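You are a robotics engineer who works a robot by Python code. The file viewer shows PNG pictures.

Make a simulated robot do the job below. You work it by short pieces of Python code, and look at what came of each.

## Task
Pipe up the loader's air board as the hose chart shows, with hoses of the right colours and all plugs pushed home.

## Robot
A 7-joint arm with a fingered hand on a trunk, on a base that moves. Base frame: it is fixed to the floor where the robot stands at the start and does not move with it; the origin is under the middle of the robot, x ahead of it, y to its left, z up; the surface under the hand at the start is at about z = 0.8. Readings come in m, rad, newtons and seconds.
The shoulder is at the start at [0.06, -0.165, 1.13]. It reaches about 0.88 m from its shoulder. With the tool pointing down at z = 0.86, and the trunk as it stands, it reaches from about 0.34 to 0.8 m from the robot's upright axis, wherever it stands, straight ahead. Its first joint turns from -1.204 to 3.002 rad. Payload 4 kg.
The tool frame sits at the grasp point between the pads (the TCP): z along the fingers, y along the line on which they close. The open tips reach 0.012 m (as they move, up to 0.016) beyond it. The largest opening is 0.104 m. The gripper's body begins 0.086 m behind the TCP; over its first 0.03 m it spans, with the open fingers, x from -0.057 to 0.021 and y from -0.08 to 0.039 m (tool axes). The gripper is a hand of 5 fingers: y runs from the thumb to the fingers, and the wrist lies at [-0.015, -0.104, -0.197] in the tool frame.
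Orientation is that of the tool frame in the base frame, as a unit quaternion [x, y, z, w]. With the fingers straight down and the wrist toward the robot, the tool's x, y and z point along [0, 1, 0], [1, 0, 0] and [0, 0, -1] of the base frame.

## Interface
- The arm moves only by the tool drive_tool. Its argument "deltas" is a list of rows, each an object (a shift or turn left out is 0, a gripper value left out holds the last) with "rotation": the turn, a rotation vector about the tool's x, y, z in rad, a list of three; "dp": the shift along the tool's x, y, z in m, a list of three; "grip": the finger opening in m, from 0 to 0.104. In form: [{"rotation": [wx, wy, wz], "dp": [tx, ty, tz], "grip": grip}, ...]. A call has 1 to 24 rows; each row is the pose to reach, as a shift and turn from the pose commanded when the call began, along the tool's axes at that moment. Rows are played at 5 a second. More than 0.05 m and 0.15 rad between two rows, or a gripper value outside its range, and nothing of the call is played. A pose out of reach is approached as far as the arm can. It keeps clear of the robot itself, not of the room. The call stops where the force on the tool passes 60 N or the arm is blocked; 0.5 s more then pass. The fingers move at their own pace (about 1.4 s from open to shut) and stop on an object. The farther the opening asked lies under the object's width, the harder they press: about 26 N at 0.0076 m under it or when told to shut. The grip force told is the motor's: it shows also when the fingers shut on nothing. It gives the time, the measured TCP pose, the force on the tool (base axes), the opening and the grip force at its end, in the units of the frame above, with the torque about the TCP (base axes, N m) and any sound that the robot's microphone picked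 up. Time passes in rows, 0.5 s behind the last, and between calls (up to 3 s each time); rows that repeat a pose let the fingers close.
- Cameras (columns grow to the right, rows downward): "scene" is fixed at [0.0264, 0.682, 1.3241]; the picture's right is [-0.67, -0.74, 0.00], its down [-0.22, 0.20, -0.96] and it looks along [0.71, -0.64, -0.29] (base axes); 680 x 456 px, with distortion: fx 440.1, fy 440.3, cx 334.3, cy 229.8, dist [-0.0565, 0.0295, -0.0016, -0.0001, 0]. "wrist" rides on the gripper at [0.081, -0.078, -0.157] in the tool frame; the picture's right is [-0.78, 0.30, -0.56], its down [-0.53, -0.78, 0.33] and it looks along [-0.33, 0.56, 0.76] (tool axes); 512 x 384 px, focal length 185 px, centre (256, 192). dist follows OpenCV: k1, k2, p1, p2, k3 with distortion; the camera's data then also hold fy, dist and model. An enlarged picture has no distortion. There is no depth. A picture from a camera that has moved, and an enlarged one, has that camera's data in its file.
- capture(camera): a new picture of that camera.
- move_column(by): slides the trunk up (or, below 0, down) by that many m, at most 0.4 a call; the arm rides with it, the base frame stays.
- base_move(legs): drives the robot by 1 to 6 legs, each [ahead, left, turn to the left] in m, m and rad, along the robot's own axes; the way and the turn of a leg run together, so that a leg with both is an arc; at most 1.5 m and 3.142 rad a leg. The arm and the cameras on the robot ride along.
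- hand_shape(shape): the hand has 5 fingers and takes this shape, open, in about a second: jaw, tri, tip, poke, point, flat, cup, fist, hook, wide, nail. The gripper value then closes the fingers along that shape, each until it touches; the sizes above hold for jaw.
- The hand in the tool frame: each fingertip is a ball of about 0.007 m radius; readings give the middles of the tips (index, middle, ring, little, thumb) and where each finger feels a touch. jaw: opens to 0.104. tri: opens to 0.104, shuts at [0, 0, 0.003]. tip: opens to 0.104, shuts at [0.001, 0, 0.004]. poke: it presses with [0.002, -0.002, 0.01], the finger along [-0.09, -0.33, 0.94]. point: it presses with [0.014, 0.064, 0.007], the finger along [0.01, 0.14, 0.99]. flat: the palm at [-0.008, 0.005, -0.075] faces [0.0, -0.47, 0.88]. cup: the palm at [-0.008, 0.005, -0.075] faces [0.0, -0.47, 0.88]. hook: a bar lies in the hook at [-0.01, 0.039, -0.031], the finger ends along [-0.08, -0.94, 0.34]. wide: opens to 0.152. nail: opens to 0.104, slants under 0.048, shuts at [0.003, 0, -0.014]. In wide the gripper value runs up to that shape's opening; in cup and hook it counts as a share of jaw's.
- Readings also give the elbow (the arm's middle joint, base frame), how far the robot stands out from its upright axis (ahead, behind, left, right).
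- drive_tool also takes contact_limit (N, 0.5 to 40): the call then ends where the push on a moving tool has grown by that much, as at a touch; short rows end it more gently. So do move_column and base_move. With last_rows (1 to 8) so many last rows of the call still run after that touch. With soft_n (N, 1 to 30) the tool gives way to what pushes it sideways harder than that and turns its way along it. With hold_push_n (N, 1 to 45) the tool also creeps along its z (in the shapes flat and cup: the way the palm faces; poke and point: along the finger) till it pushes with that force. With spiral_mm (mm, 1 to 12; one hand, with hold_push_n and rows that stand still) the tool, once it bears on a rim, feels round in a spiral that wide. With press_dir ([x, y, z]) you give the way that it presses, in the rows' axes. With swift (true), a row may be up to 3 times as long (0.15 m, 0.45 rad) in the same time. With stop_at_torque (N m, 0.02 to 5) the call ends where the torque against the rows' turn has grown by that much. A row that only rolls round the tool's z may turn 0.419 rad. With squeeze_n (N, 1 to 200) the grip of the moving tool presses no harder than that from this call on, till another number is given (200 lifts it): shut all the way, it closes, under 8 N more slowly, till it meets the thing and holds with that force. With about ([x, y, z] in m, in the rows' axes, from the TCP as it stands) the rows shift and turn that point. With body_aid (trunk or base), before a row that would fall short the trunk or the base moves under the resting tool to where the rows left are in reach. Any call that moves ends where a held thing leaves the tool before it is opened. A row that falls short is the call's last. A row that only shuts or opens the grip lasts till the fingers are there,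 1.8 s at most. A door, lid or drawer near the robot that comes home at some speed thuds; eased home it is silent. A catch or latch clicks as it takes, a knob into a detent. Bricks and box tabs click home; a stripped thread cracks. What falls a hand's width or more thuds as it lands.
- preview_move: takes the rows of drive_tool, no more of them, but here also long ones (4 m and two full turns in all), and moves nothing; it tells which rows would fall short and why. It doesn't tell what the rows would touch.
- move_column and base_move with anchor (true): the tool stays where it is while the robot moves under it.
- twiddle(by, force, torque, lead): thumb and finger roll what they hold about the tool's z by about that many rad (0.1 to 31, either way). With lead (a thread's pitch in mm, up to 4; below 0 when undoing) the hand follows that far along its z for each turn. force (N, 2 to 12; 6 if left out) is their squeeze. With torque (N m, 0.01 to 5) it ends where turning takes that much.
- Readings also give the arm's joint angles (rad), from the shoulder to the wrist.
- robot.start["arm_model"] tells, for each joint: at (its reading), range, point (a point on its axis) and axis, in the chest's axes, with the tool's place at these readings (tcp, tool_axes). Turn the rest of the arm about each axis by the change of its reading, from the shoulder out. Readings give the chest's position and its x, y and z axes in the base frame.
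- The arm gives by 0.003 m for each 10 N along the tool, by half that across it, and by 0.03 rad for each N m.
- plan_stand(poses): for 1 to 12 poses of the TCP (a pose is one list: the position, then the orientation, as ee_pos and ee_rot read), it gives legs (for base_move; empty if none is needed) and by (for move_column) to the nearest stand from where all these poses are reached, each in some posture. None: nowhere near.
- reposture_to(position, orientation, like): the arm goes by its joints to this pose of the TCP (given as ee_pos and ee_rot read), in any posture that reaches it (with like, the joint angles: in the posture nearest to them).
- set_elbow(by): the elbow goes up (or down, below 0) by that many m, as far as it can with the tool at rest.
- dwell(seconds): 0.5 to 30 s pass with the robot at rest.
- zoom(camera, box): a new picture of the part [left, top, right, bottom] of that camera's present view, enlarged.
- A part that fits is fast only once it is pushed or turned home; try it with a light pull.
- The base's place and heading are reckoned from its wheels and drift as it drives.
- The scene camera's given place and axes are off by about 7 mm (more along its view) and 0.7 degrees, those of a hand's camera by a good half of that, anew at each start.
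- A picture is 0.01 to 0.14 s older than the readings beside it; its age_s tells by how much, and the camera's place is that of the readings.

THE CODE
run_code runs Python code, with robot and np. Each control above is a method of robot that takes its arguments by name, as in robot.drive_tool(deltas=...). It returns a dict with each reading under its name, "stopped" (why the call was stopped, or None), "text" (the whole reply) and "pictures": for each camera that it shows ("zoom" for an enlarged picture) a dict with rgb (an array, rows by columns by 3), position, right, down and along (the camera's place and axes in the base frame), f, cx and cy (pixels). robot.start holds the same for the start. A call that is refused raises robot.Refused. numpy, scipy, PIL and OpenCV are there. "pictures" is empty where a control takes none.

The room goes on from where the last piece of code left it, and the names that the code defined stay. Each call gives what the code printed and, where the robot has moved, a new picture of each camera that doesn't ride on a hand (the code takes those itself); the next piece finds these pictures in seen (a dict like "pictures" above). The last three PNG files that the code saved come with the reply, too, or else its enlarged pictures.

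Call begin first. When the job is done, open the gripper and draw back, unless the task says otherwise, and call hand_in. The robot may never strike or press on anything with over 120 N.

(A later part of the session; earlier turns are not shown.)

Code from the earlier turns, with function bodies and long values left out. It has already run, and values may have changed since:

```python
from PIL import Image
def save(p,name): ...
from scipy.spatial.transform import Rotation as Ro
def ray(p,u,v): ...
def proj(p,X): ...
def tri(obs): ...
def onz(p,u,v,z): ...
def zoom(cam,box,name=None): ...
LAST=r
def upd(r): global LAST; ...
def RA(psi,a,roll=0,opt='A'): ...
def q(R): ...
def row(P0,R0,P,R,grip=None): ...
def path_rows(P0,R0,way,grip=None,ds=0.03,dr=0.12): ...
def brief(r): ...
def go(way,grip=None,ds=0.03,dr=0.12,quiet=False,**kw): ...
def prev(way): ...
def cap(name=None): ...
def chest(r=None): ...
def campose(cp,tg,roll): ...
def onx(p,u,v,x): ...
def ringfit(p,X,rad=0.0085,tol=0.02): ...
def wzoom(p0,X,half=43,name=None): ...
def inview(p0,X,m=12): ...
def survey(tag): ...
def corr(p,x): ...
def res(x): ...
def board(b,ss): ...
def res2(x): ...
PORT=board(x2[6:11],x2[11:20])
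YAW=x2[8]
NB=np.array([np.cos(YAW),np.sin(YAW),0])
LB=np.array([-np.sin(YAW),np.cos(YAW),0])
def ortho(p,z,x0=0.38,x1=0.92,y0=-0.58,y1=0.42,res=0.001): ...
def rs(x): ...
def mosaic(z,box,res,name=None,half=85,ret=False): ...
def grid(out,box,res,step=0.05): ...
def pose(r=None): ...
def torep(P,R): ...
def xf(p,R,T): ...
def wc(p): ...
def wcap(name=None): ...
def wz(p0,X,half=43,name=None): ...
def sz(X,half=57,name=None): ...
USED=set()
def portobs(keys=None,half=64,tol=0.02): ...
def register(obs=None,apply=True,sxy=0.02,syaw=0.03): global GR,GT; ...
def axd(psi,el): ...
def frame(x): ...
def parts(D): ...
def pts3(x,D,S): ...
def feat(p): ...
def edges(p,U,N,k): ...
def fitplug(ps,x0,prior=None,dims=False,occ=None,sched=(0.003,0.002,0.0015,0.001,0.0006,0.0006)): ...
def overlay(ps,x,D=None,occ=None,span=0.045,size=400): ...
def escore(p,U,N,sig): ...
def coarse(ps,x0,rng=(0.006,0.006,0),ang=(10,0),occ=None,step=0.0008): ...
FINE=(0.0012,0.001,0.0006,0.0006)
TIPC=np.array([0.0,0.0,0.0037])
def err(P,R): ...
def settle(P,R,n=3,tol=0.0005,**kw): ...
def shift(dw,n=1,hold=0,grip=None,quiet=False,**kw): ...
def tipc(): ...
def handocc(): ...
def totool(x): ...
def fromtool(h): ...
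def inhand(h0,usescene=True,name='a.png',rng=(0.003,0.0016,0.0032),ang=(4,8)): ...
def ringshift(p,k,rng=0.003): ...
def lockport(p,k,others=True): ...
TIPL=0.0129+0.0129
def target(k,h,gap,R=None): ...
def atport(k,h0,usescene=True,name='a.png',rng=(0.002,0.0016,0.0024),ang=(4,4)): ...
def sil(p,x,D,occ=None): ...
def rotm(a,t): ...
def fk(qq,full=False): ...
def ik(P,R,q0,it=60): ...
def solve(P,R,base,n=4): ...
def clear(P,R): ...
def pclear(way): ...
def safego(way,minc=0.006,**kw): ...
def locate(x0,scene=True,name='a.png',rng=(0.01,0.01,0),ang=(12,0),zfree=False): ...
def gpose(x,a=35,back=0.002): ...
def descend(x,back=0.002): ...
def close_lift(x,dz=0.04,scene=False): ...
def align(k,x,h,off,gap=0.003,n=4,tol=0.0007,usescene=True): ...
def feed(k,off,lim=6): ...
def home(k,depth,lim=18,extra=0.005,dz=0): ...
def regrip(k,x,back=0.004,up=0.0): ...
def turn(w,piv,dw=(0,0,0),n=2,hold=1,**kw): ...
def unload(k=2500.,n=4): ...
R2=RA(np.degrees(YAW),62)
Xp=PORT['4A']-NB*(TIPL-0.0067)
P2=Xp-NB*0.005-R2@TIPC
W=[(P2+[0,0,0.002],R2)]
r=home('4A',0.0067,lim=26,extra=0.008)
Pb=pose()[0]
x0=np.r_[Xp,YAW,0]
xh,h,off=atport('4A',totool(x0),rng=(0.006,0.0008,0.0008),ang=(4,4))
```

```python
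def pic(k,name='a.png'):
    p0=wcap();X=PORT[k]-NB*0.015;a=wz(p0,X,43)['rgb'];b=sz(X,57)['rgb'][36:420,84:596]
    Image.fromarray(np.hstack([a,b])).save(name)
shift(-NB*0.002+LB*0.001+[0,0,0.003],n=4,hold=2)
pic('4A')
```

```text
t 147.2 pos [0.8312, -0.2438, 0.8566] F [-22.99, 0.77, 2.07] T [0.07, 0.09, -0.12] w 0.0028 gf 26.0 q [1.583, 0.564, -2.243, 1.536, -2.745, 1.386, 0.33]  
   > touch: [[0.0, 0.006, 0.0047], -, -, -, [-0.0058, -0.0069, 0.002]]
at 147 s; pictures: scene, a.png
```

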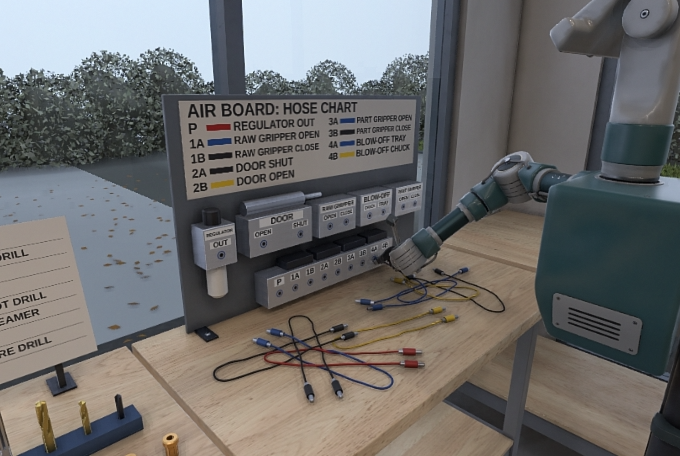

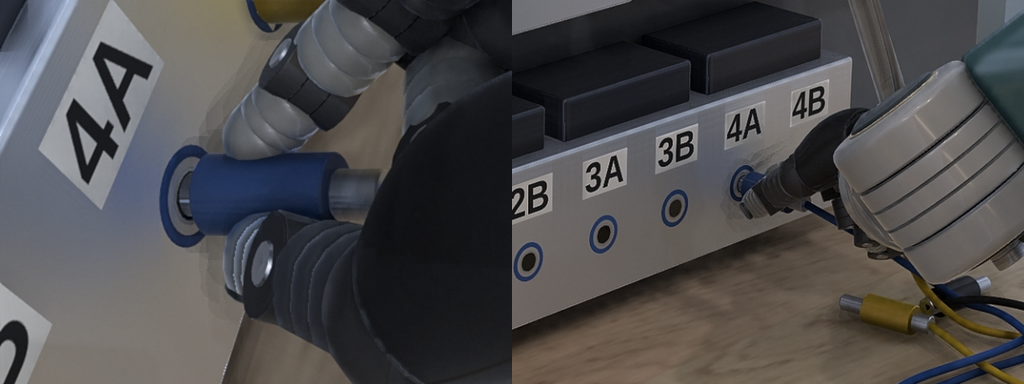

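```python
def mom(k):
    F=np.array(LAST.get('mean force',LAST['ft_force']));return np.array(LAST['torque'])+np.cross(pose()[0]-(PORT[k]+NB*0.003),F)
print(mom('4A'))
for i in range(4):
    r=shift(LB*0.002,n=2,hold=2);m=mom('4A');print('moment',m)
    if 'snap' in r['text'] or m[2]>0.02: break
pic('4A')
```

```text
[ 0.0634  0.025  -0.1696]
t 148.1 pos [0.8325, -0.2431, 0.8582] F [-20.27, -1.68, 1.88] T [0.02, 0.07, -0.19] w 0.003 gf 25.7 q [1.581, 0.559, -2.241, 1.531, -2.744, 1.389, 0.328]  
   > touch: [[0.0001, 0.0059, 0.0049], -, -, -, [-0.0059, -0.0072, 0.0016]]
moment [ 0.0291 -0.021  -0.1728]
t 149.0 pos [0.8339, -0.2421, 0.8576] F [-18.36, -4.13, 1.73] T [0.01, 0.09, -0.19] w 0.003 gf 26.2 q [1.581, 0.555, -2.239, 1.527, -2.742, 1.393, 0.328]  
   > touch: [[0.0, 0.0064, 0.0057], -, -, -, [-0.0058, -0.0075, 0.0019]]
moment [ 0.0339  0.0167 -0.1111]
t 149.9 pos [0.835, -0.2423, 0.8579] F [-16.44, -6.9, 2.37] T [-0.07, -0.02, -0.21] w 0.003 gf 26.4 q [1.58, 0.55, -2.239, 1.522, -2.74, 1.396, 0.328]  
   > touch: [[-0.0001, 0.0062, 0.0049], -, -, -, [-0.0056, -0.0069, 0.0017]]
   > heard: snap
moment [-0.0285 -0.0784 -0.0924]
at 150 s; pictures: scene, a.png
```

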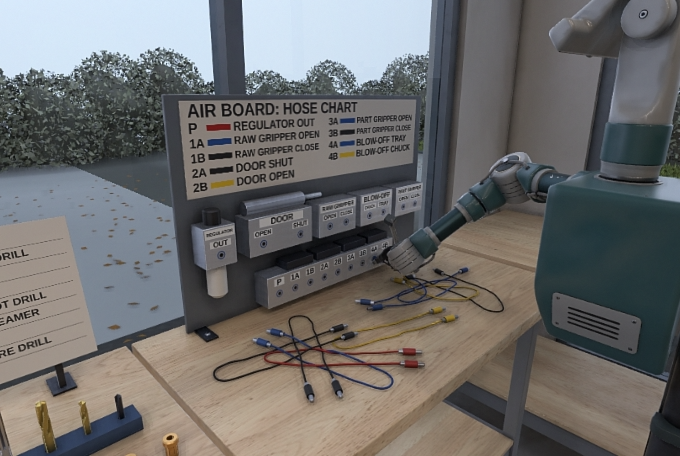

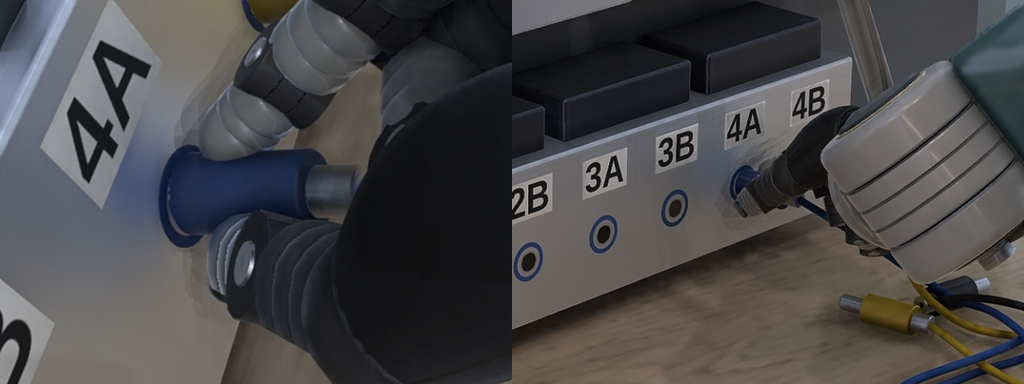

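```python
def seatcheck(k,name='a.png',scene=True):
    p0=wcap();X=PORT[k]-NB*0.015;near=min([k2 for k2 in PORT if k2 not in USED and k2!=k] or [k],key=lambda k2:np.linalg.norm(PORT[k2]-PORT[k]))
    pw=wz(p0,X,43);ps=[pw]+([sz(X,57)] if scene else [])
    x0=np.r_[PORT[k]-NB*0.013,YAW,0];occ=handocc();out=[]
    for p in ps:
        s_,sco,sc=ringshift(p,k);p=dict(p)
        if p['f']<2000 and sco>0.03: p['position']=p['position']-(p['right']*s_[0]+p['down']*s_[1])/sc
        x=coarse([p],x0,rng=(0.004,0,0),ang=(0,0),occ=occ)
        x=fitplug([p],x,occ=occ,sched=FINE,prior=lambda y:[(y[:3]-PORT[k])@LB/0.0004,(y[2]-PORT[k][2])/0.0004,(y[3]-YAW)/0.03,y[4]/0.03])
        print(k,'gap mm',round(float(-(x[:3]-PORT[k])@NB-0.0129)*1000,1),fitplug.q,'ring',round(sco,2));out.append(overlay([p],x,occ=occ,size=500))
    if name: Image.fromarray(np.hstack(out)).save(name)
def release(k,pull=True,up=0.035,back=0.02):
    unload()
    if pull:
        Pb=pose()[0];F=np.array(LAST.get('mean force',LAST['ft_force']))
        for i in range(3):
            shift(-NB*0.0012,n=1,hold=2,quiet=True);F=np.array(LAST['mean force'])
            if F@NB>2.5: break
        print('pull N',round(float(F@NB),1),'moved mm',round(float((pose()[0]-Pb)@NB*1000),1))
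        shift(NB*0.0012,n=1,quiet=True)
    shift([0,0,0],n=1,grip=0.028,quiet=True)
    shift(-NB*back+[0,0,up],n=4,hold=1,contact_limit=5)
    USED.add(k)
shift(NB*0.002-LB*0.002,n=3,hold=2)
release('4A',up=0.025); seatcheck('4A')
```

```text
t 151.0 pos [0.8353, -0.2425, 0.8579] F [-19.48, -5.23, 2.86] T [-0.01, 0.02, -0.22] w 0.003 gf 26.5 q [1.58, 0.552, -2.239, 1.518, -2.74, 1.391, 0.326]  
   > touch: [[-0.0005, 0.0061, 0.0047], -, -, -, [-0.0066, -0.0067, 0.0012]]
unloaded [-0.19, -1.13, -1.19]
pull N 4.0 moved mm -0.7
t 159.1 pos [0.8118, -0.2444, 0.8822] F [1.2, 0.2, -0.3] T [-0.03, 0.01, 0.03] w 0.0314 gf 0.1 q [1.644, 0.632, -2.241, 1.686, -2.759, 1.457, 0.325]  
4A gap mm -3.6 [(6, 14)] ring 0.15
4A gap mm 0.4 [(44, 49)] ring 0.09
at 159 s; pictures: scene, a.png
```

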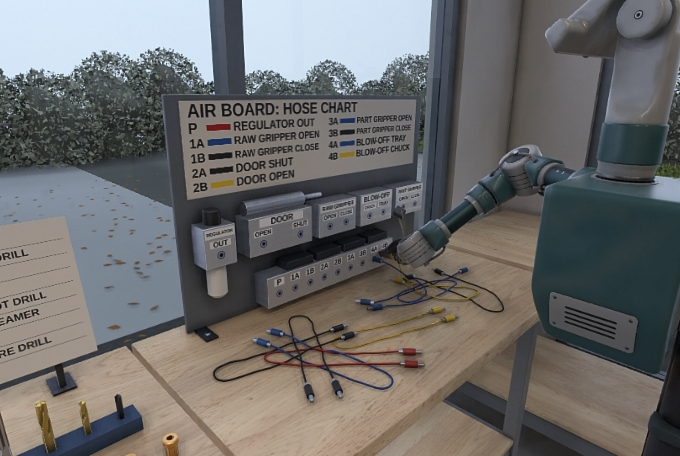

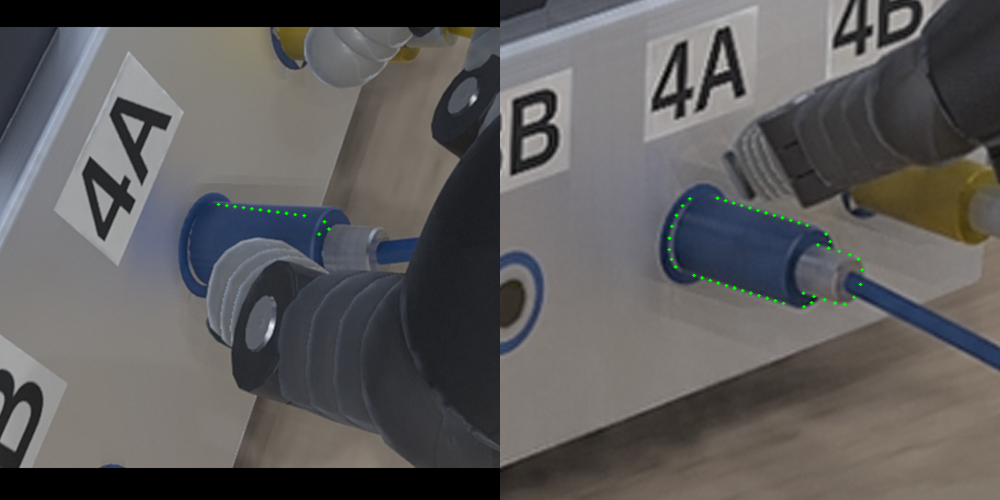

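```python
safego([([0.74,-0.28,0.97],RA(0,45)),([0.60,-0.40,1.03],RA(55,15))])
mosaic(0.807,(0.38,0.86,-0.56,0.02),0.0006,'a.png')
zoom('scene',[340,240,540,350],'b.png')
```

```text
clear (0.057, 'pip-4B')
t 162.6 pos [0.5978, -0.4036, 1.0316] F [0.6, 0.7, 0.2] T [0.0, 0.0, -0.01] w 0.0314 gf 0.0 q [2.314, 1.667, -2.019, 2.086, -1.939, 1.328, -2.004]
at 163 s; pictures: scene, a.png, b.png
```

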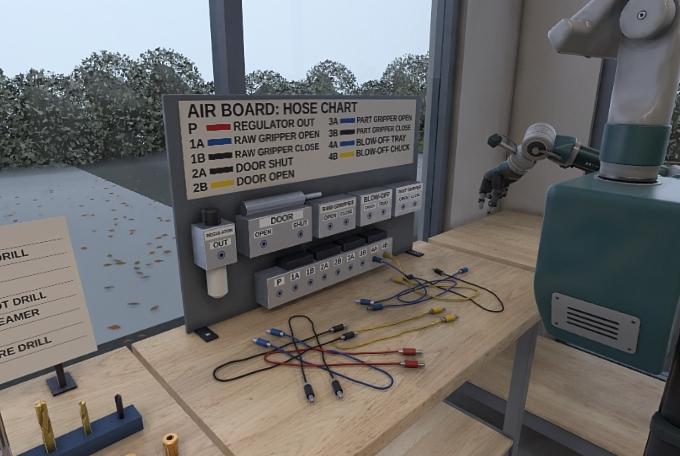

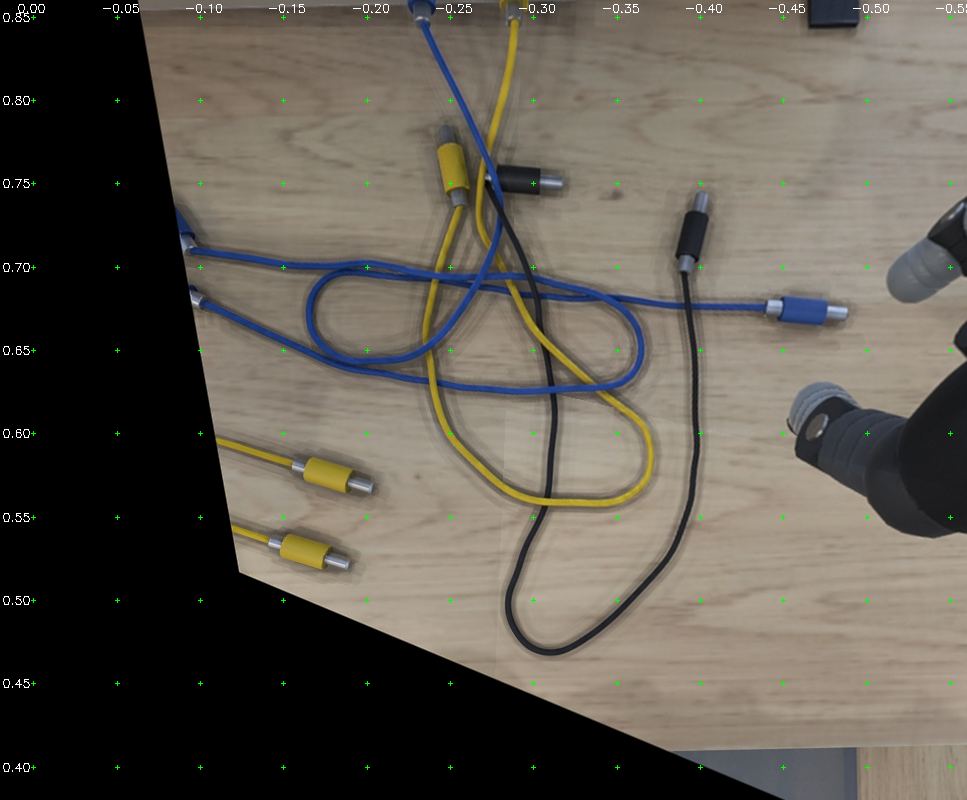

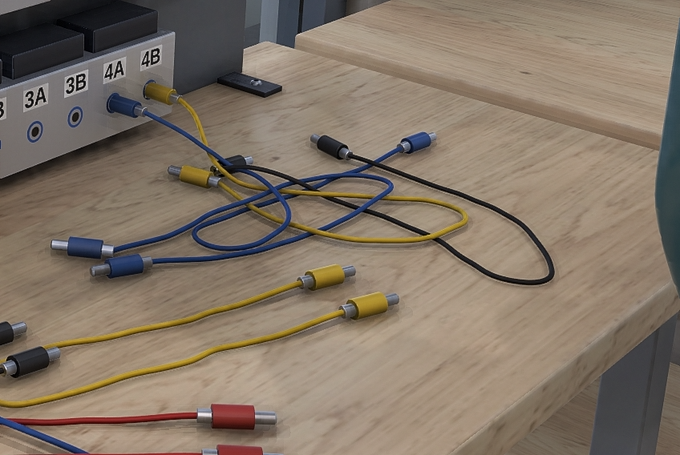

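```python
def hover(x,pre=(),a=35,hz=0.02,grip=0.028,minc=0.006):
    P,R=gpose(x,a)
    r=safego(list(pre)+[(P+[0,0,0.07],R),(P+[0,0,hz],R)],grip=grip,minc=minc)
    if r is None or r['stopped']: return None
    upd(robot.dwell(seconds=0.5))
    x2=locate(x,scene=False,rng=(0.006,0.006,0),ang=(8,0),name='b.png')
    return x2
x=locate(np.r_[0.722,-0.396,0.807,np.radians(-14),0],scene=True,name='c.png')
x=hover(x,pre=[([0.66,-0.40,0.97],RA(0,35))])
e=descend(x)
if abs(e[2])<0.0035: xh,h=close_lift(x)
```

```text
plug [ 0.7194 -0.3913  0.8072] [-13.5828  -0.0812] [(71, 73), (47, 69)]
clear (0.0317, 'pip4-table')
t 166.1 pos [0.7133, -0.3952, 0.8289] F [0.0, 1.4, 0.9] T [0.01, -0.03, 0.02] w 0.0314 gf 0.0 q [1.62, 0.953, -2.162, 1.714, -2.426, 1.452, -0.082]  
plug [ 0.7193 -0.3909  0.807 ] [-13.4509   0.3648] [(44, 45)]
t 169.4 pos [0.7141, -0.3925, 0.8124] F [1.1, 0.7, 0.0] T [0.01, 0.03, 0.01] w 0.0224 gf 12.1 q [1.583, 0.932, -2.162, 1.686, -2.438, 1.433, -0.058] STOP stopped in row 6: the force on the tool changed by as much as was asked; the commanded pose now lies on the row's line, as far along as the tool got
   > touch: [[0.0004, 0.0071, 0.002], -, -, -, [-0.0014, -0.0061, 0.0037]]
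   > stopped in row 6: the force on the tool changed by as much as was asked; the commanded pose now lies on the row's line, as far along as the tool got
tip-target along,left,up [0.1 1.2 2.3] [1.1, 0.7, 0.0] [[0.0004, 0.0071, 0.002], None, None, None, [-0.0014, -0.0061, 0.0037]]
t 170.1 pos [0.7131, -0.3908, 0.8133] F [0.04, 0.38, 1.3] T [0.03, 0.0, 0.01] w 0.0175 gf 11.7 q [1.583, 0.934, -2.162, 1.686, -2.438, 1.433, -0.059]  
   > touch: [[0.0007, 0.0056, 0.0025], -, -, -, [-0.0001, -0.0076, 0.0037]]
t 171.7 pos [0.7123, -0.393, 0.8525] F [-0.3, -0.5, -1.6] T [-0.01, 0.0, 0.01] w 0.0097 gf 12.2 q [1.658, 0.977, -2.136, 1.747, -2.407, 1.491, -0.122]  
   > touch: [[0.0004, 0.005, 0.0034], -, -, -, [-0.0013, -0.006, 0.0051]]
plug [ 0.7199 -0.3899  0.8432] [-9.4263 -0.6806] tool [-0.0003 -0.0008  0.0111] [ 0.8136 -0.0677  0.5774] ym -0.0001 [(44, 44)]
at 172 s; pictures: scene, c.png, b.png, a.png
```

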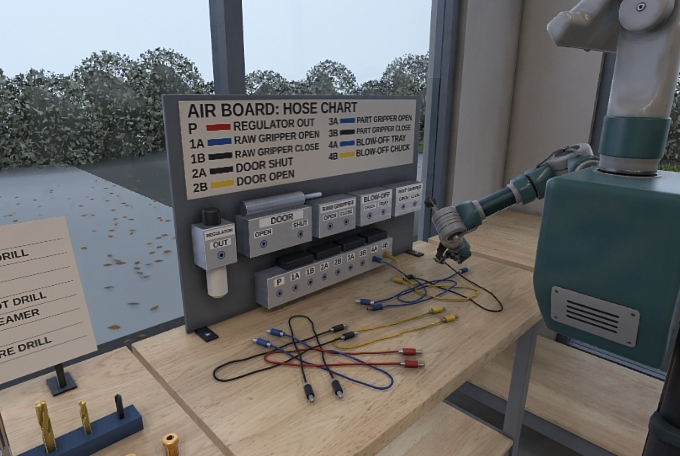

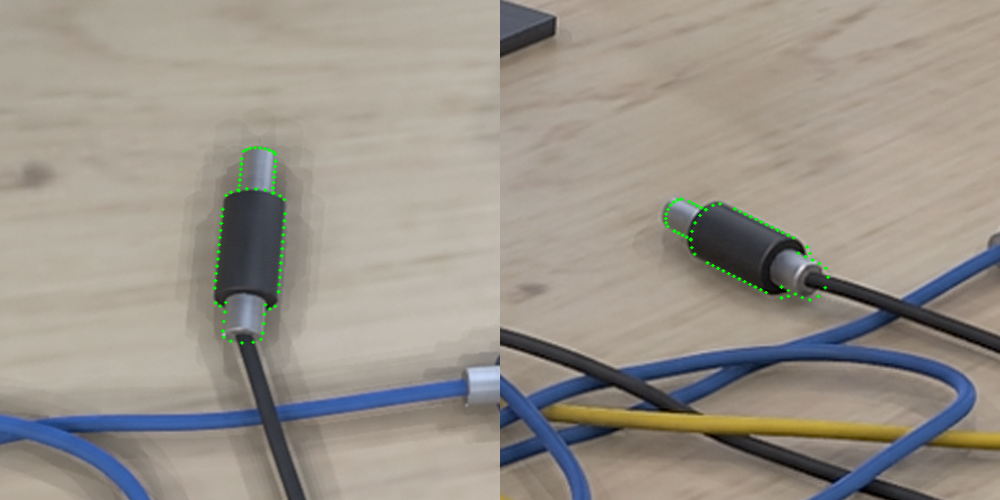

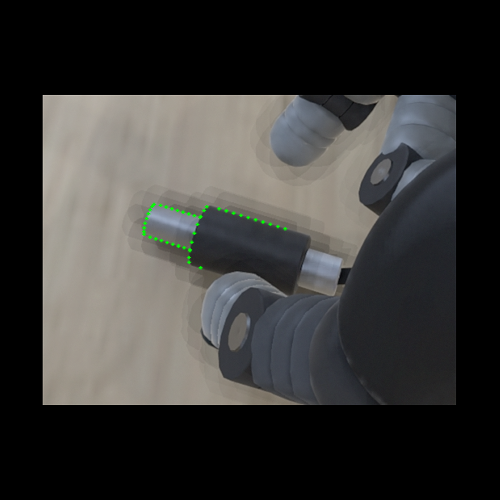

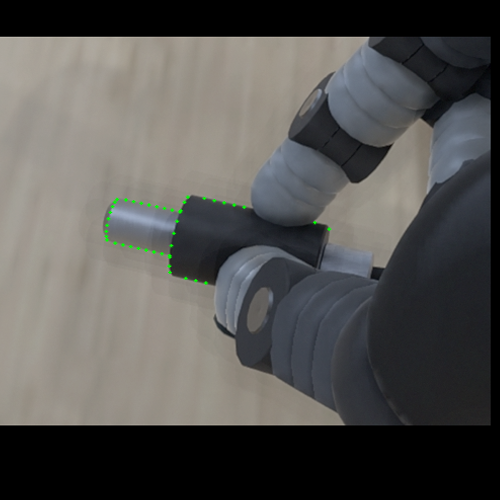

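```python
shift([0,0,-0.04],n=16,contact_limit=2)
shift([0,0,0],n=1,grip=0.036); shift([0,0,0.012],n=2,hold=2)
x=locate(np.r_[xh[:2],0.807,xh[3],0],scene=False,rng=(0.006,0.006,0),ang=(8,0),name='b.png')
def descend(x,back=0.002,lim=3.5):
    Xg=x[:3]-back*axd(x[3],0)
    e=Xg+[0,0,0.008]-tipc(); r=shift(e,n=3,hold=1,quiet=True,contact_limit=3)
    e=Xg+[0,0,-0.004]-tipc(); r=shift(e,n=8,quiet=True,contact_limit=lim)
    e=tipc()-Xg; d=axd(x[3],0); print('tip-target along,left,up',np.round(1000*np.array([e@d,e@np.cross([0,0,1],d),e[2]]),1),LAST['ft_force'],LAST['gripper_width'],LAST.get('touch'))
    return e
e=descend(x)
if abs(e[2])<0.0035: xh,h=close_lift(x)
```

```text
t 175.4 pos [0.7136, -0.3941, 0.8164] F [-0.3, 0.2, 0.6] T [0.01, -0.02, 0.0] w 0.0081 gf 12.4 q [1.578, 0.944, -2.143, 1.688, -2.442, 1.44, -0.073] STOP stopped in row 16: the force on the tool changed by as much as was asked; the commanded pose now lies on the row's line, as far along as the tool got
   > touch: [[0.0004, 0.005, 0.0052], -, -, -, [0.0004, -0.0051, 0.0039]]
   > stopped in row 16: the force on the tool changed by as much as was asked; the commanded pose now lies on the row's line, as far along as the tool got
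t 177.2 pos [0.7137, -0.3941, 0.8162] F [-0.07, -0.03, 0.45] T [0.0, -0.01, -0.01] w 0.0369 gf 0.1 q [1.578, 0.942, -2.145, 1.688, -2.442, 1.44, -0.073]  
t 178.0 pos [0.7132, -0.3922, 0.8274] F [0.0, 0.06, 0.27] T [-0.02, 0.0, 0.04] w 0.0367 gf 0.1 q [1.602, 0.956, -2.136, 1.71, -2.433, 1.459, -0.091]  
plug [ 0.7225 -0.3929  0.8069] [-13.6686  -0.037 ] [(58, 60)]
t 180.9 pos [0.7179, -0.3964, 0.8129] F [-1.4, -0.6, 1.3] T [0.06, -0.02, 0.04] w 0.0336 gf 0.1 q [1.566, 0.937, -2.136, 1.665, -2.445, 1.428, -0.08] STOP stopped in row 7: the force on the tool changed by as much as was asked; the commanded pose now lies on the row's line, as far along as the tool got
   > touch: [-, -, -, -, [-0.0047, -0.0276, 0.0124]]
   > stopped in row 7: the force on the tool changed by as much as was asked; the commanded pose now lies on the row's line, as far along as the tool got
tip-target along,left,up [ 1.  -0.5  3. ] [-1.4, -0.6, 1.3] 0.0336 [None, None, None, None, [-0.0047, -0.0276, 0.0124]]
t 182.0 pos [0.7178, -0.396, 0.8133] F [-0.08, 0.44, 1.98] T [0.03, -0.03, -0.01] w 0.0032 gf 17.8 q [1.566, 0.937, -2.136, 1.667, -2.445, 1.428, -0.08]  
   > touch: [[0.0003, 0.0056, 0.0046], -, -, -, [-0.0009, -0.0105, 0.0072]]
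t 183.6 pos [0.7162, -0.3956, 0.8528] F [-0.7, 0.2, 0.2] T [-0.02, -0.03, 0.03] w 0.009 gf 11.5 q [1.639, 0.979, -2.108, 1.728, -2.412, 1.487, -0.141]  
   > touch: [[0.0023, 0.0059, 0.0035], -, -, -, [0.001, -0.0081, 0.0036]]
plug [ 0.7227 -0.3931  0.8466] [-6.3454  1.3301] tool [0.0007 0.0001 0.008 ] [ 0.8293 -0.1212  0.5456] ym -0.0018 [(44, 44)]
at 184 s; pictures: scene, b.png, a.png
```

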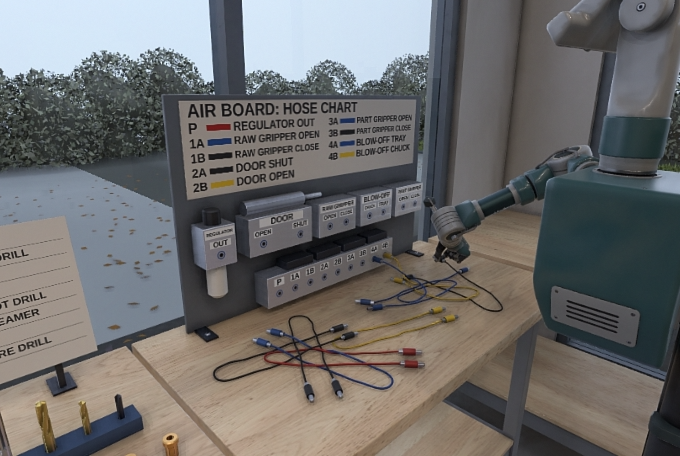

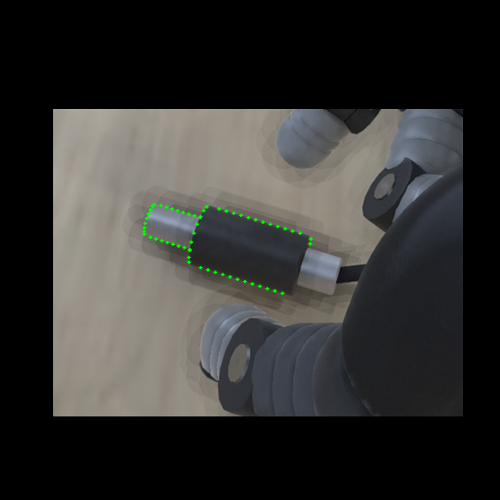

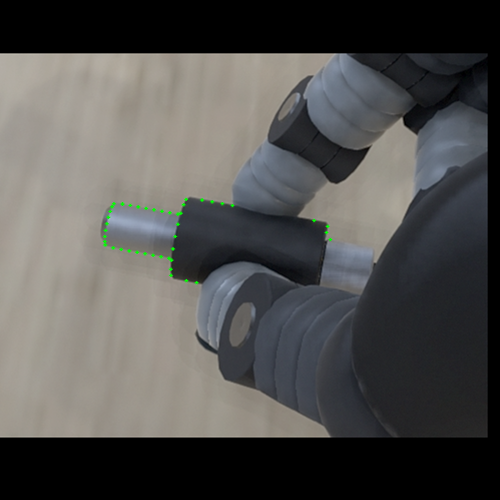

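```python
def approach(k,h,pre=(),usescene=True,minc=0.004):
    P,R=target(k,h,0.009,RA(np.degrees(YAW),35))
    r=safego(list(pre)+[(P-NB*0.035+[0,0,0.008],R)],contact_limit=6,minc=minc)
    if r is None or r['stopped']: return None
    x,h=inhand(h,usescene=usescene,name='c.png')
    P,R=target(k,h,0.009,RA(np.degrees(YAW),35))
    r=safego([(P,R)],ds=0.01,contact_limit=5,minc=minc,quiet=True)
    if r is None or r['stopped']: return None
    upd(robot.dwell(seconds=0.5))
    x,h,off=atport(k,h,usescene)
    x,h,off=align(k,x,h,off,gap=0.004,usescene=usescene,tol=0.0008)
    print('clear',clear(*pose()),clear(pose()[0]+NB*0.011,pose()[1]))
    return x,h,off
R1=RA(np.degrees(YAW),35)
res_=approach('3B',h,pre=[([0.71,-0.37,0.89],R1),([0.73,-0.22,0.89],R1)])
if res_: xh,h,off=res_
```

```text
clear (0.0521, 'pip-4A')
t 194.5 pos [0.7754, -0.1944, 0.8644] F [-0.5, -0.2, -0.1] T [-0.02, 0.01, -0.01] w 0.0089 gf 11.9 q [1.56, 0.527, -1.948, 1.571, -2.299, 1.669, -0.112]  
   > touch: [[0.001, 0.0062, 0.0039], -, -, -, [0.0015, -0.0081, 0.0035]]
plug [ 0.7791 -0.1898  0.8603] [-4.6625 -1.1936] tool [-0.0004 -0.0011  0.0046] [ 0.8195 -0.0213  0.5727] ym -0.0012 [(42, 47), (35, 40)]
clear (0.019, 'pip-4A')
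  ring [('3B', [-0.2, 1.1], 0.44)]
  ring [('2B', [0.1, -0.0], 0.52), ('3A', [0.0, -0.0], 0.5), ('3B', [-0.1, -0.1], 0.43)]
3B tip (in,left,up) mm [-7.7 -0.5  0. ] yaw,el [0.9 1. ] tool [0.0017 0.0007 0.0068] [ 0.8328 -0.0322  0.5527] ym -0.0012 [(39, 46), (33, 44)]
clear (0.0202, 'pip-4A') (0.0177, 'pip-4A')
at 197 s; pictures: scene, c.png, a.png
```

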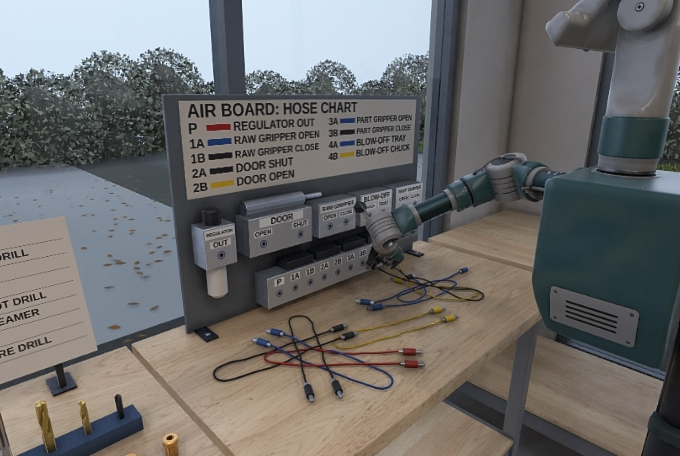

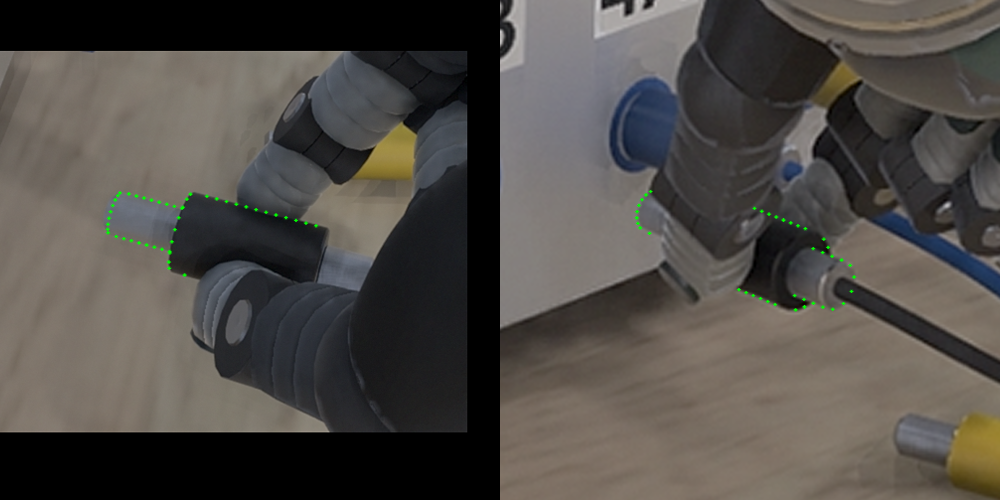

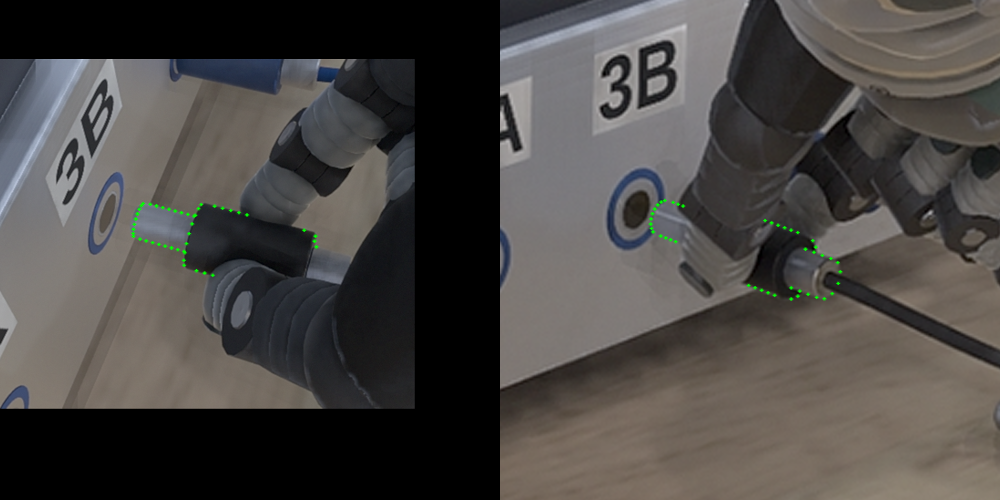

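```python
def servo(k,n=14,fmax=14,ff=0.25):
    Pb=pose()[0];snap=False;m=np.zeros(3)
    for i in range(n):
        F=np.array(LAST.get('mean force',LAST['ft_force']));fx=-F@NB
        dx=0.002 if fx<fmax else 0.0003
        dy=np.clip(-m[2]*0.016,-0.0015,0.002)+ff*dx;dz=np.clip(m[1]*0.012,-0.001,0.001)
        r=shift(NB*dx+LB*dy+[0,0,dz],n=1,hold=2,quiet=True);m=mom(k);e=pose()[0]-Pb
        print(i,'F',np.round(r['mean force'],1),'m',np.round(m,2),'d',np.round(1000*np.array([e@NB,e@LB,e[2]]),1),'gf',r['grip_force'],'tips',np.round(1000*np.array(r['fingertips'])[[0,4]].ravel()).astype(int),r.get('heard',''),r['stopped'] or '')
        if 'snap' in r['text']: snap=True;break
        f=np.array(r['fingertips'])
        if r['stopped'] or abs(r['mean force'][2])>6 or abs(r['mean force'][1])>9 or f[0,1]-f[4,1]<0.0175 or clear(*pose())[0]<0.002: print('abort');break
    return snap
adv=feed('3B',off,lim=5)
xh,h,off=atport('3B',h,rng=(0.003,0.0016,0.0016),ang=(0,0),name='b.png')
if off[0]>0.002:
    sn=servo('3B'); pic('3B')
```

```text
t 199.8 pos [0.8222, -0.1942, 0.8565] F [-0.8, 0.3, 0.5] T [0.03, -0.06, 0.05] w 0.0071 gf 23.2 q [1.543, 0.492, -1.96, 1.422, -2.354, 1.501, -0.241] STOP stopped in row 12: the force on the tool changed by as much as was asked; the commanded pose now lies on the row's line, as far along as the tool got
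   > touch: [[0.0002, 0.0061, 0.0038], -, -, -, [0.0009, -0.0068, 0.0035]]
   > stopped in row 12: the force on the tool changed by as much as was asked; the commanded pose now lies on the row's line, as far along as the tool got
tip depth by arm 5.4
  ring [('3B', [0.8, 0.9], 0.25)]
  ring [('2B', [0.1, -0.1], 0.5), ('3A', [0.1, -0.0], 0.46), ('3B', [-0.1, -0.1], 0.3)]
3B tip (in,left,up) mm [ 3.3 -0.1 -0. ] yaw,el [2.3 2.2] tool [-0.0005 -0.0001  0.0064] [ 0.8433 -0.0554  0.5345] ym -0.0009 [(27, 27), (30, 32)]
0 F [-3.9  0.1  0.3] m [-0.04 -0.    0.03] d [1.4 1.7 0.4] gf 25.9 tips [  1  10   4   1 -12   3]  
1 F [-3.7 -0.1  1. ] m [0.04 0.02 0.03] d [ 1.9  1.7 -0.1] gf 25.7 tips [  1   9   2   1 -11   2]  
2 F [-6.  -0.2  1.5] m [-0.02  0.    0.01] d [1.5 1.4 0.4] gf 25.9 tips [  1   9   2   1 -11   2]  
3 F [-8.9  0.   3.2] m [ 0.01  0.03 -0.01] d [4.3 0.6 0.5] gf 25.7 tips [  1   9   2   0 -10   2]  
4 F [-12.4  -0.1   3.1] m [ 0.01  0.05 -0.04] d [4.8 0.8 0.6] gf 26.4 tips [  1   9   2   0 -10   2]  
5 F [-12.8  -1.6   2.9] m [0.02 0.02 0.01] d [5.1 2.5 1.2] gf 26.2 tips [  1   9   2   0 -10   2]  
6 F [-14.4  -3.    3.4] m [0.03 0.03 0.06] d [6.9 1.6 1.4] gf 26.0 tips [  1   9   2   0 -10   2]  
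7 F [-12.1  -1.8   3.4] m [-0.02  0.04  0.02] d [9.4 2.4 1.3] gf 26.5 tips [  1   9   2   1 -11   1] snap
at 206 s; pictures: scene, b.png, a.png
```

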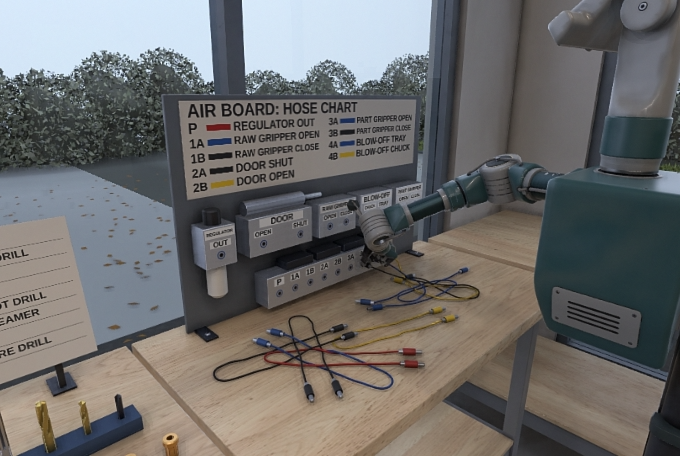

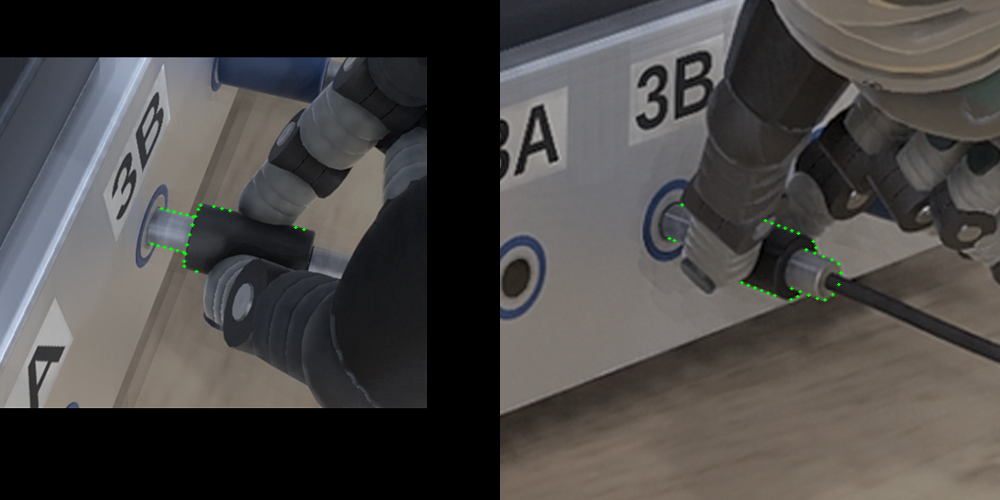

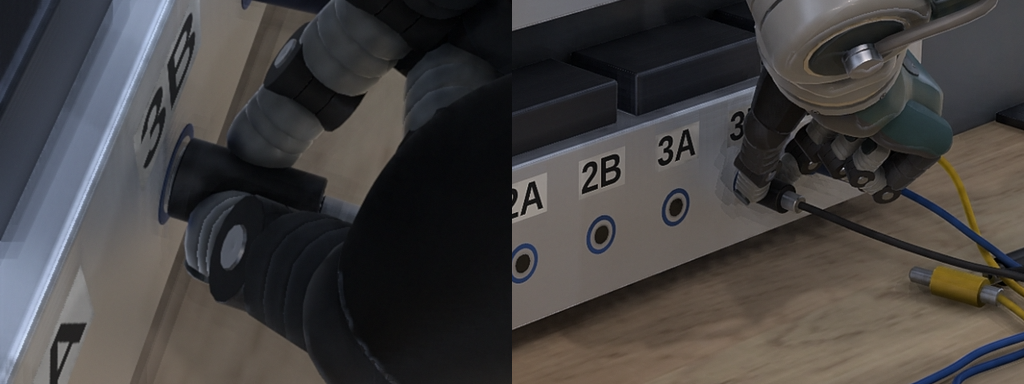

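```python
def finish(k,scene=True,up=0.035,back=0.025):
    shift(NB*0.0015,n=1,hold=1,quiet=True); print('final push',LAST['ft_force'])
    release(k,up=up,back=back); seatcheck(k,name='c.png',scene=scene)
finish('3B')
safego([([0.72,-0.2,0.97],RA(10,35)),([0.62,-0.25,1.02],RA(55,15))])
mosaic(0.807,(0.42,0.86,-0.40,0.15),0.0006,'a.png')
```

```text
final push [-11.6, -1.7, 2.4]
unloaded [-0.12, -1.11, -1.06]
pull N 2.6 moved mm 0.5
t 213.4 pos [0.8061, -0.1909, 0.8942] F [-0.2, 0.6, 0.7] T [0.02, -0.02, 0.0] w 0.0294 gf 0.0 q [1.609, 0.541, -1.939, 1.538, -2.323, 1.58, -0.244]  
3B gap mm -0.1 [(32, 32)] ring 0.22
3B gap mm -0.6 [(39, 41)] ring 0.26
clear (0.0709, 'cam-face')
t 216.3 pos [0.6178, -0.255, 1.0202] F [-1.0, 0.0, 0.0] T [0.02, 0.0, 0.02] w 0.0294 gf 0.1 q [2.079, 1.316, -1.927, 2.271, -2.044, 1.363, -1.445]
at 216 s; pictures: scene, c.png, a.png
```

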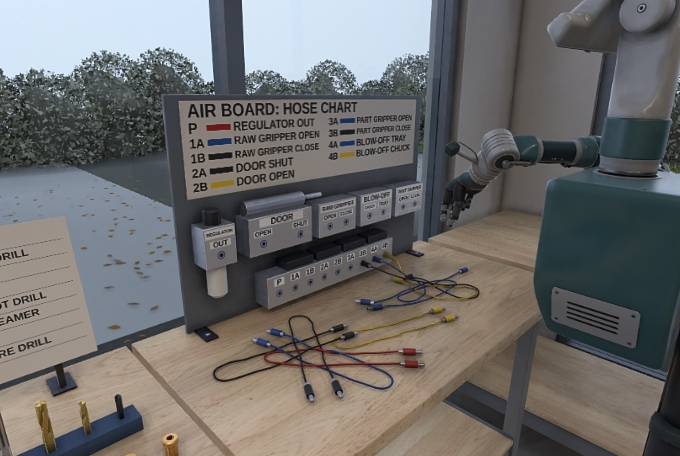

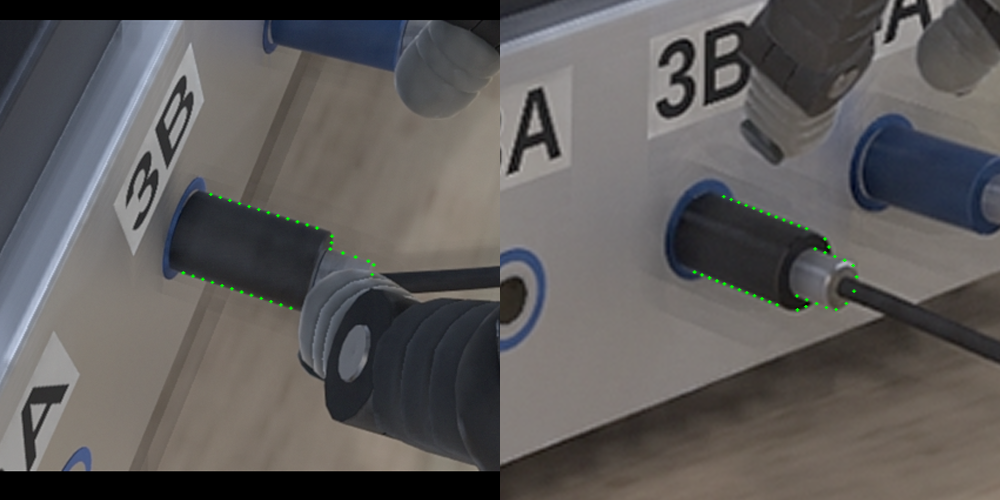

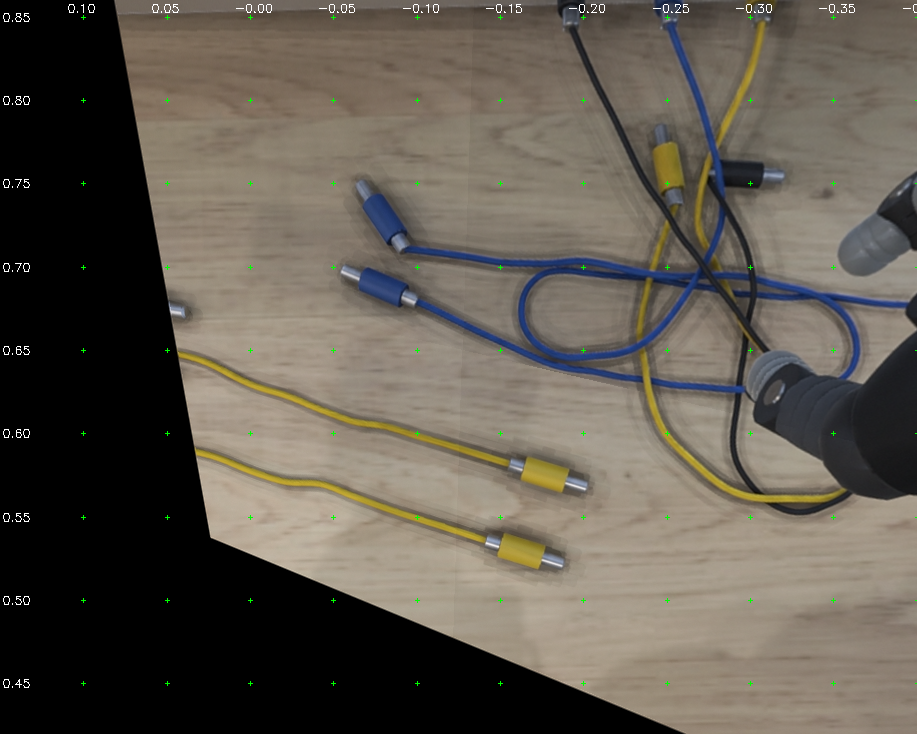

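```python
x=locate(np.r_[0.731,-0.079,0.807,np.radians(33),0],scene=True,name='c.png')
x=hover(x,pre=[([0.68,-0.14,0.95],RA(33,35))],grip=0.034)
e=descend(x,lim=2.5)
if abs(e[2])<0.0038: xh,h=close_lift(x)
```

```text
plug [ 0.729  -0.0774  0.8078] [33.9607 -0.2204] [(67, 71), (65, 75)]
clear (0.0323, 'pip4-table')
t 219.0 pos [0.7246, -0.0838, 0.8296] F [0.3, 0.1, -0.4] T [0.0, -0.02, 0.02] w 0.0345 gf 0.1 q [1.478, 0.59, -2.019, 1.887, -2.691, 1.381, -0.293]  
plug [ 0.7303 -0.0775  0.8071] [34.391  -0.2745] [(56, 56)]
t 222.2 pos [0.726, -0.0839, 0.8125] F [-0.4, -0.7, -0.1] T [0.03, -0.01, -0.03] w 0.0345 gf 0.1 q [1.447, 0.579, -2.028, 1.854, -2.719, 1.361, -0.281] STOP stopped in row 6: the force on the tool changed by as much as was asked; the commanded pose now lies on the row's line, as far along as the tool got
   > stopped in row 6: the force on the tool changed by as much as was asked; the commanded pose now lies on the row's line, as far along as the tool got
tip-target along,left,up [ 0.  -0.5  2.4] [-0.4, -0.7, -0.1] 0.0345 None
t 224.1 pos [0.7258, -0.0837, 0.8127] F [-0.04, 0.17, 0.33] T [0.03, -0.02, 0.02] w 0.009 gf 11.7 q [1.447, 0.579, -2.028, 1.854, -2.719, 1.363, -0.281]  
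   > touch: [[0.002, 0.0058, 0.0051], -, -, -, [0.0001, -0.0075, 0.0048]]
t 225.8 pos [0.7242, -0.0835, 0.8535] F [-0.6, 0.8, -0.7] T [-0.04, -0.01, -0.03] w 0.0083 gf 18.8 q [1.517, 0.607, -1.99, 1.92, -2.649, 1.403, -0.328]  
   > touch: [[0.0005, 0.0049, 0.0043], -, -, -, [-0.0006, -0.0071, 0.0048]]
plug [ 0.7297 -0.0771  0.8436] [43.2968  4.2063] tool [-0.0015  0.0001  0.011 ] [ 0.8495 -0.1629  0.5018] ym -0.001 [(26, 44)]
at 226 s; pictures: scene, c.png, b.png, a.png
```

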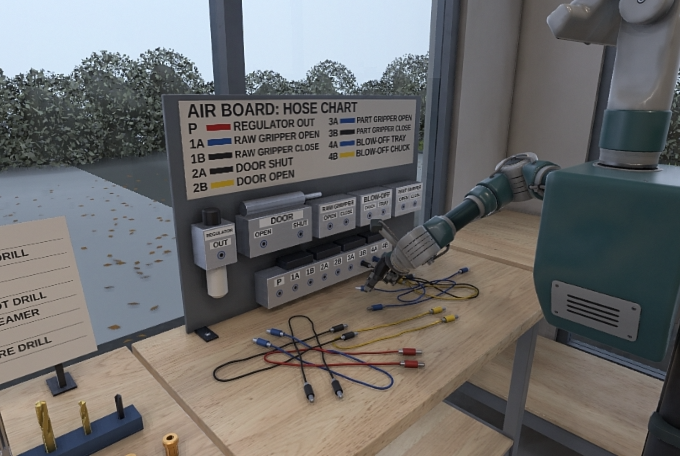

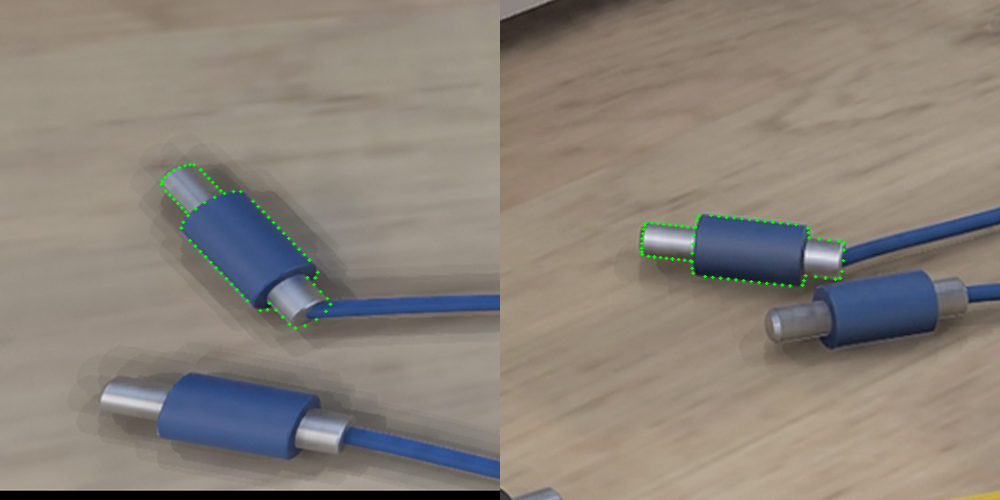

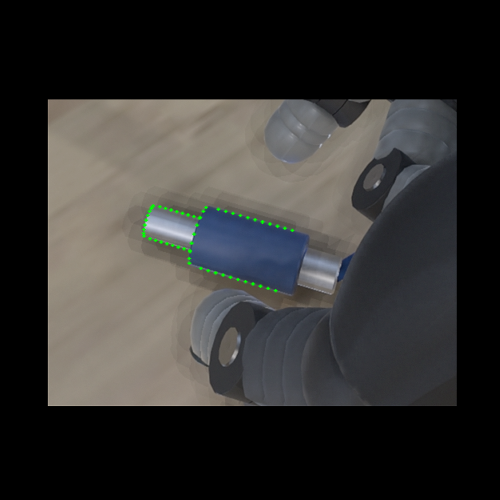

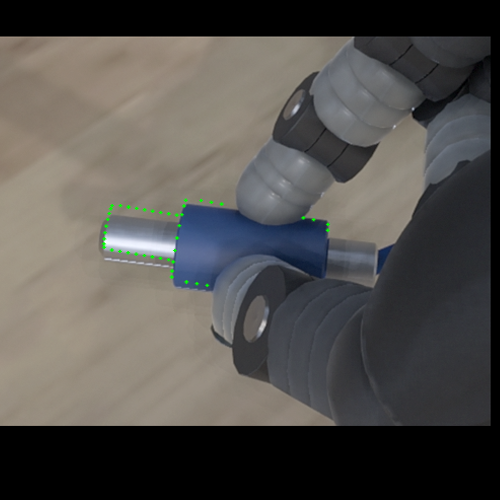

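```python
xh,h=inhand(h,usescene=True,name='c.png',rng=(0.003,0.0024,0.004),ang=(8,8))
def putdown(h,X,psi,a=35,pre=()):
    R=RA(psi,a);d=R@h[1];dp=np.radians(psi)-np.arctan2(d[1],d[0]);R=Ro.from_rotvec([0,0,dp]).as_matrix()@R
    P=np.r_[X[:2],0.807]-R@h[0]
    r=safego(list(pre)+[(P+[0,0,0.03],R),(P+[0,0,0.008],R)],contact_limit=5,minc=0.003)
    if r is None or r['stopped']: return None
    shift([0,0,-0.014],n=10,contact_limit=2,quiet=True)
    x=fromtool(h);shift([0,0,0],n=1,grip=0.036,quiet=True); shift([0,0,0.018],n=2,hold=2,quiet=True)
    return locate(np.r_[x[:2],0.807,x[3],0],scene=False,rng=(0.008,0.008,0),ang=(16,0),name='b.png')
x=putdown(h,[0.765,-0.125],0)
```

```text
plug [ 0.728  -0.0762  0.8462] [45.184   1.3686] tool [-0.0008 -0.0016  0.0084] [ 0.8184 -0.1958  0.5403] ym -0.001 [(43, 43), (51, 59)]
clear (0.0238, 'pip4-table')
t 229.5 pos [0.761, -0.1279, 0.8212] F [0.0, 0.0, 0.2] T [0.04, 0.0, 0.01] w 0.0062 gf 26.0 q [1.415, 0.333, -1.908, 1.433, -2.313, 1.761, 0.049]  
   > touch: [[0.0001, 0.0039, 0.0036], -, -, -, [-0.0008, -0.0067, 0.0037]]
t 231.5 pos [0.7611, -0.1291, 0.8155] F [0.9, 1.2, 0.9] T [0.01, 0.0, -0.04] w 0.0063 gf 25.8 q [1.407, 0.328, -1.911, 1.421, -2.318, 1.752, 0.052] STOP stopped in row 7: the force on the tool changed by as much as was asked; the commanded pose now lies on the row's line, as far along as the tool got
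   > touch: [[0.0012, 0.005, 0.0036], -, -, -, [-0.0004, -0.0061, 0.0041]]
   > stopped in row 7: the force on the tool changed by as much as was asked; the commanded pose now lies on the row's line, as far along as the tool got
plug [ 0.7672 -0.1212  0.807 ] [-17.5529   0.3581] [(17, 44)]
at 234 s; pictures: scene, c.png, b.png
```

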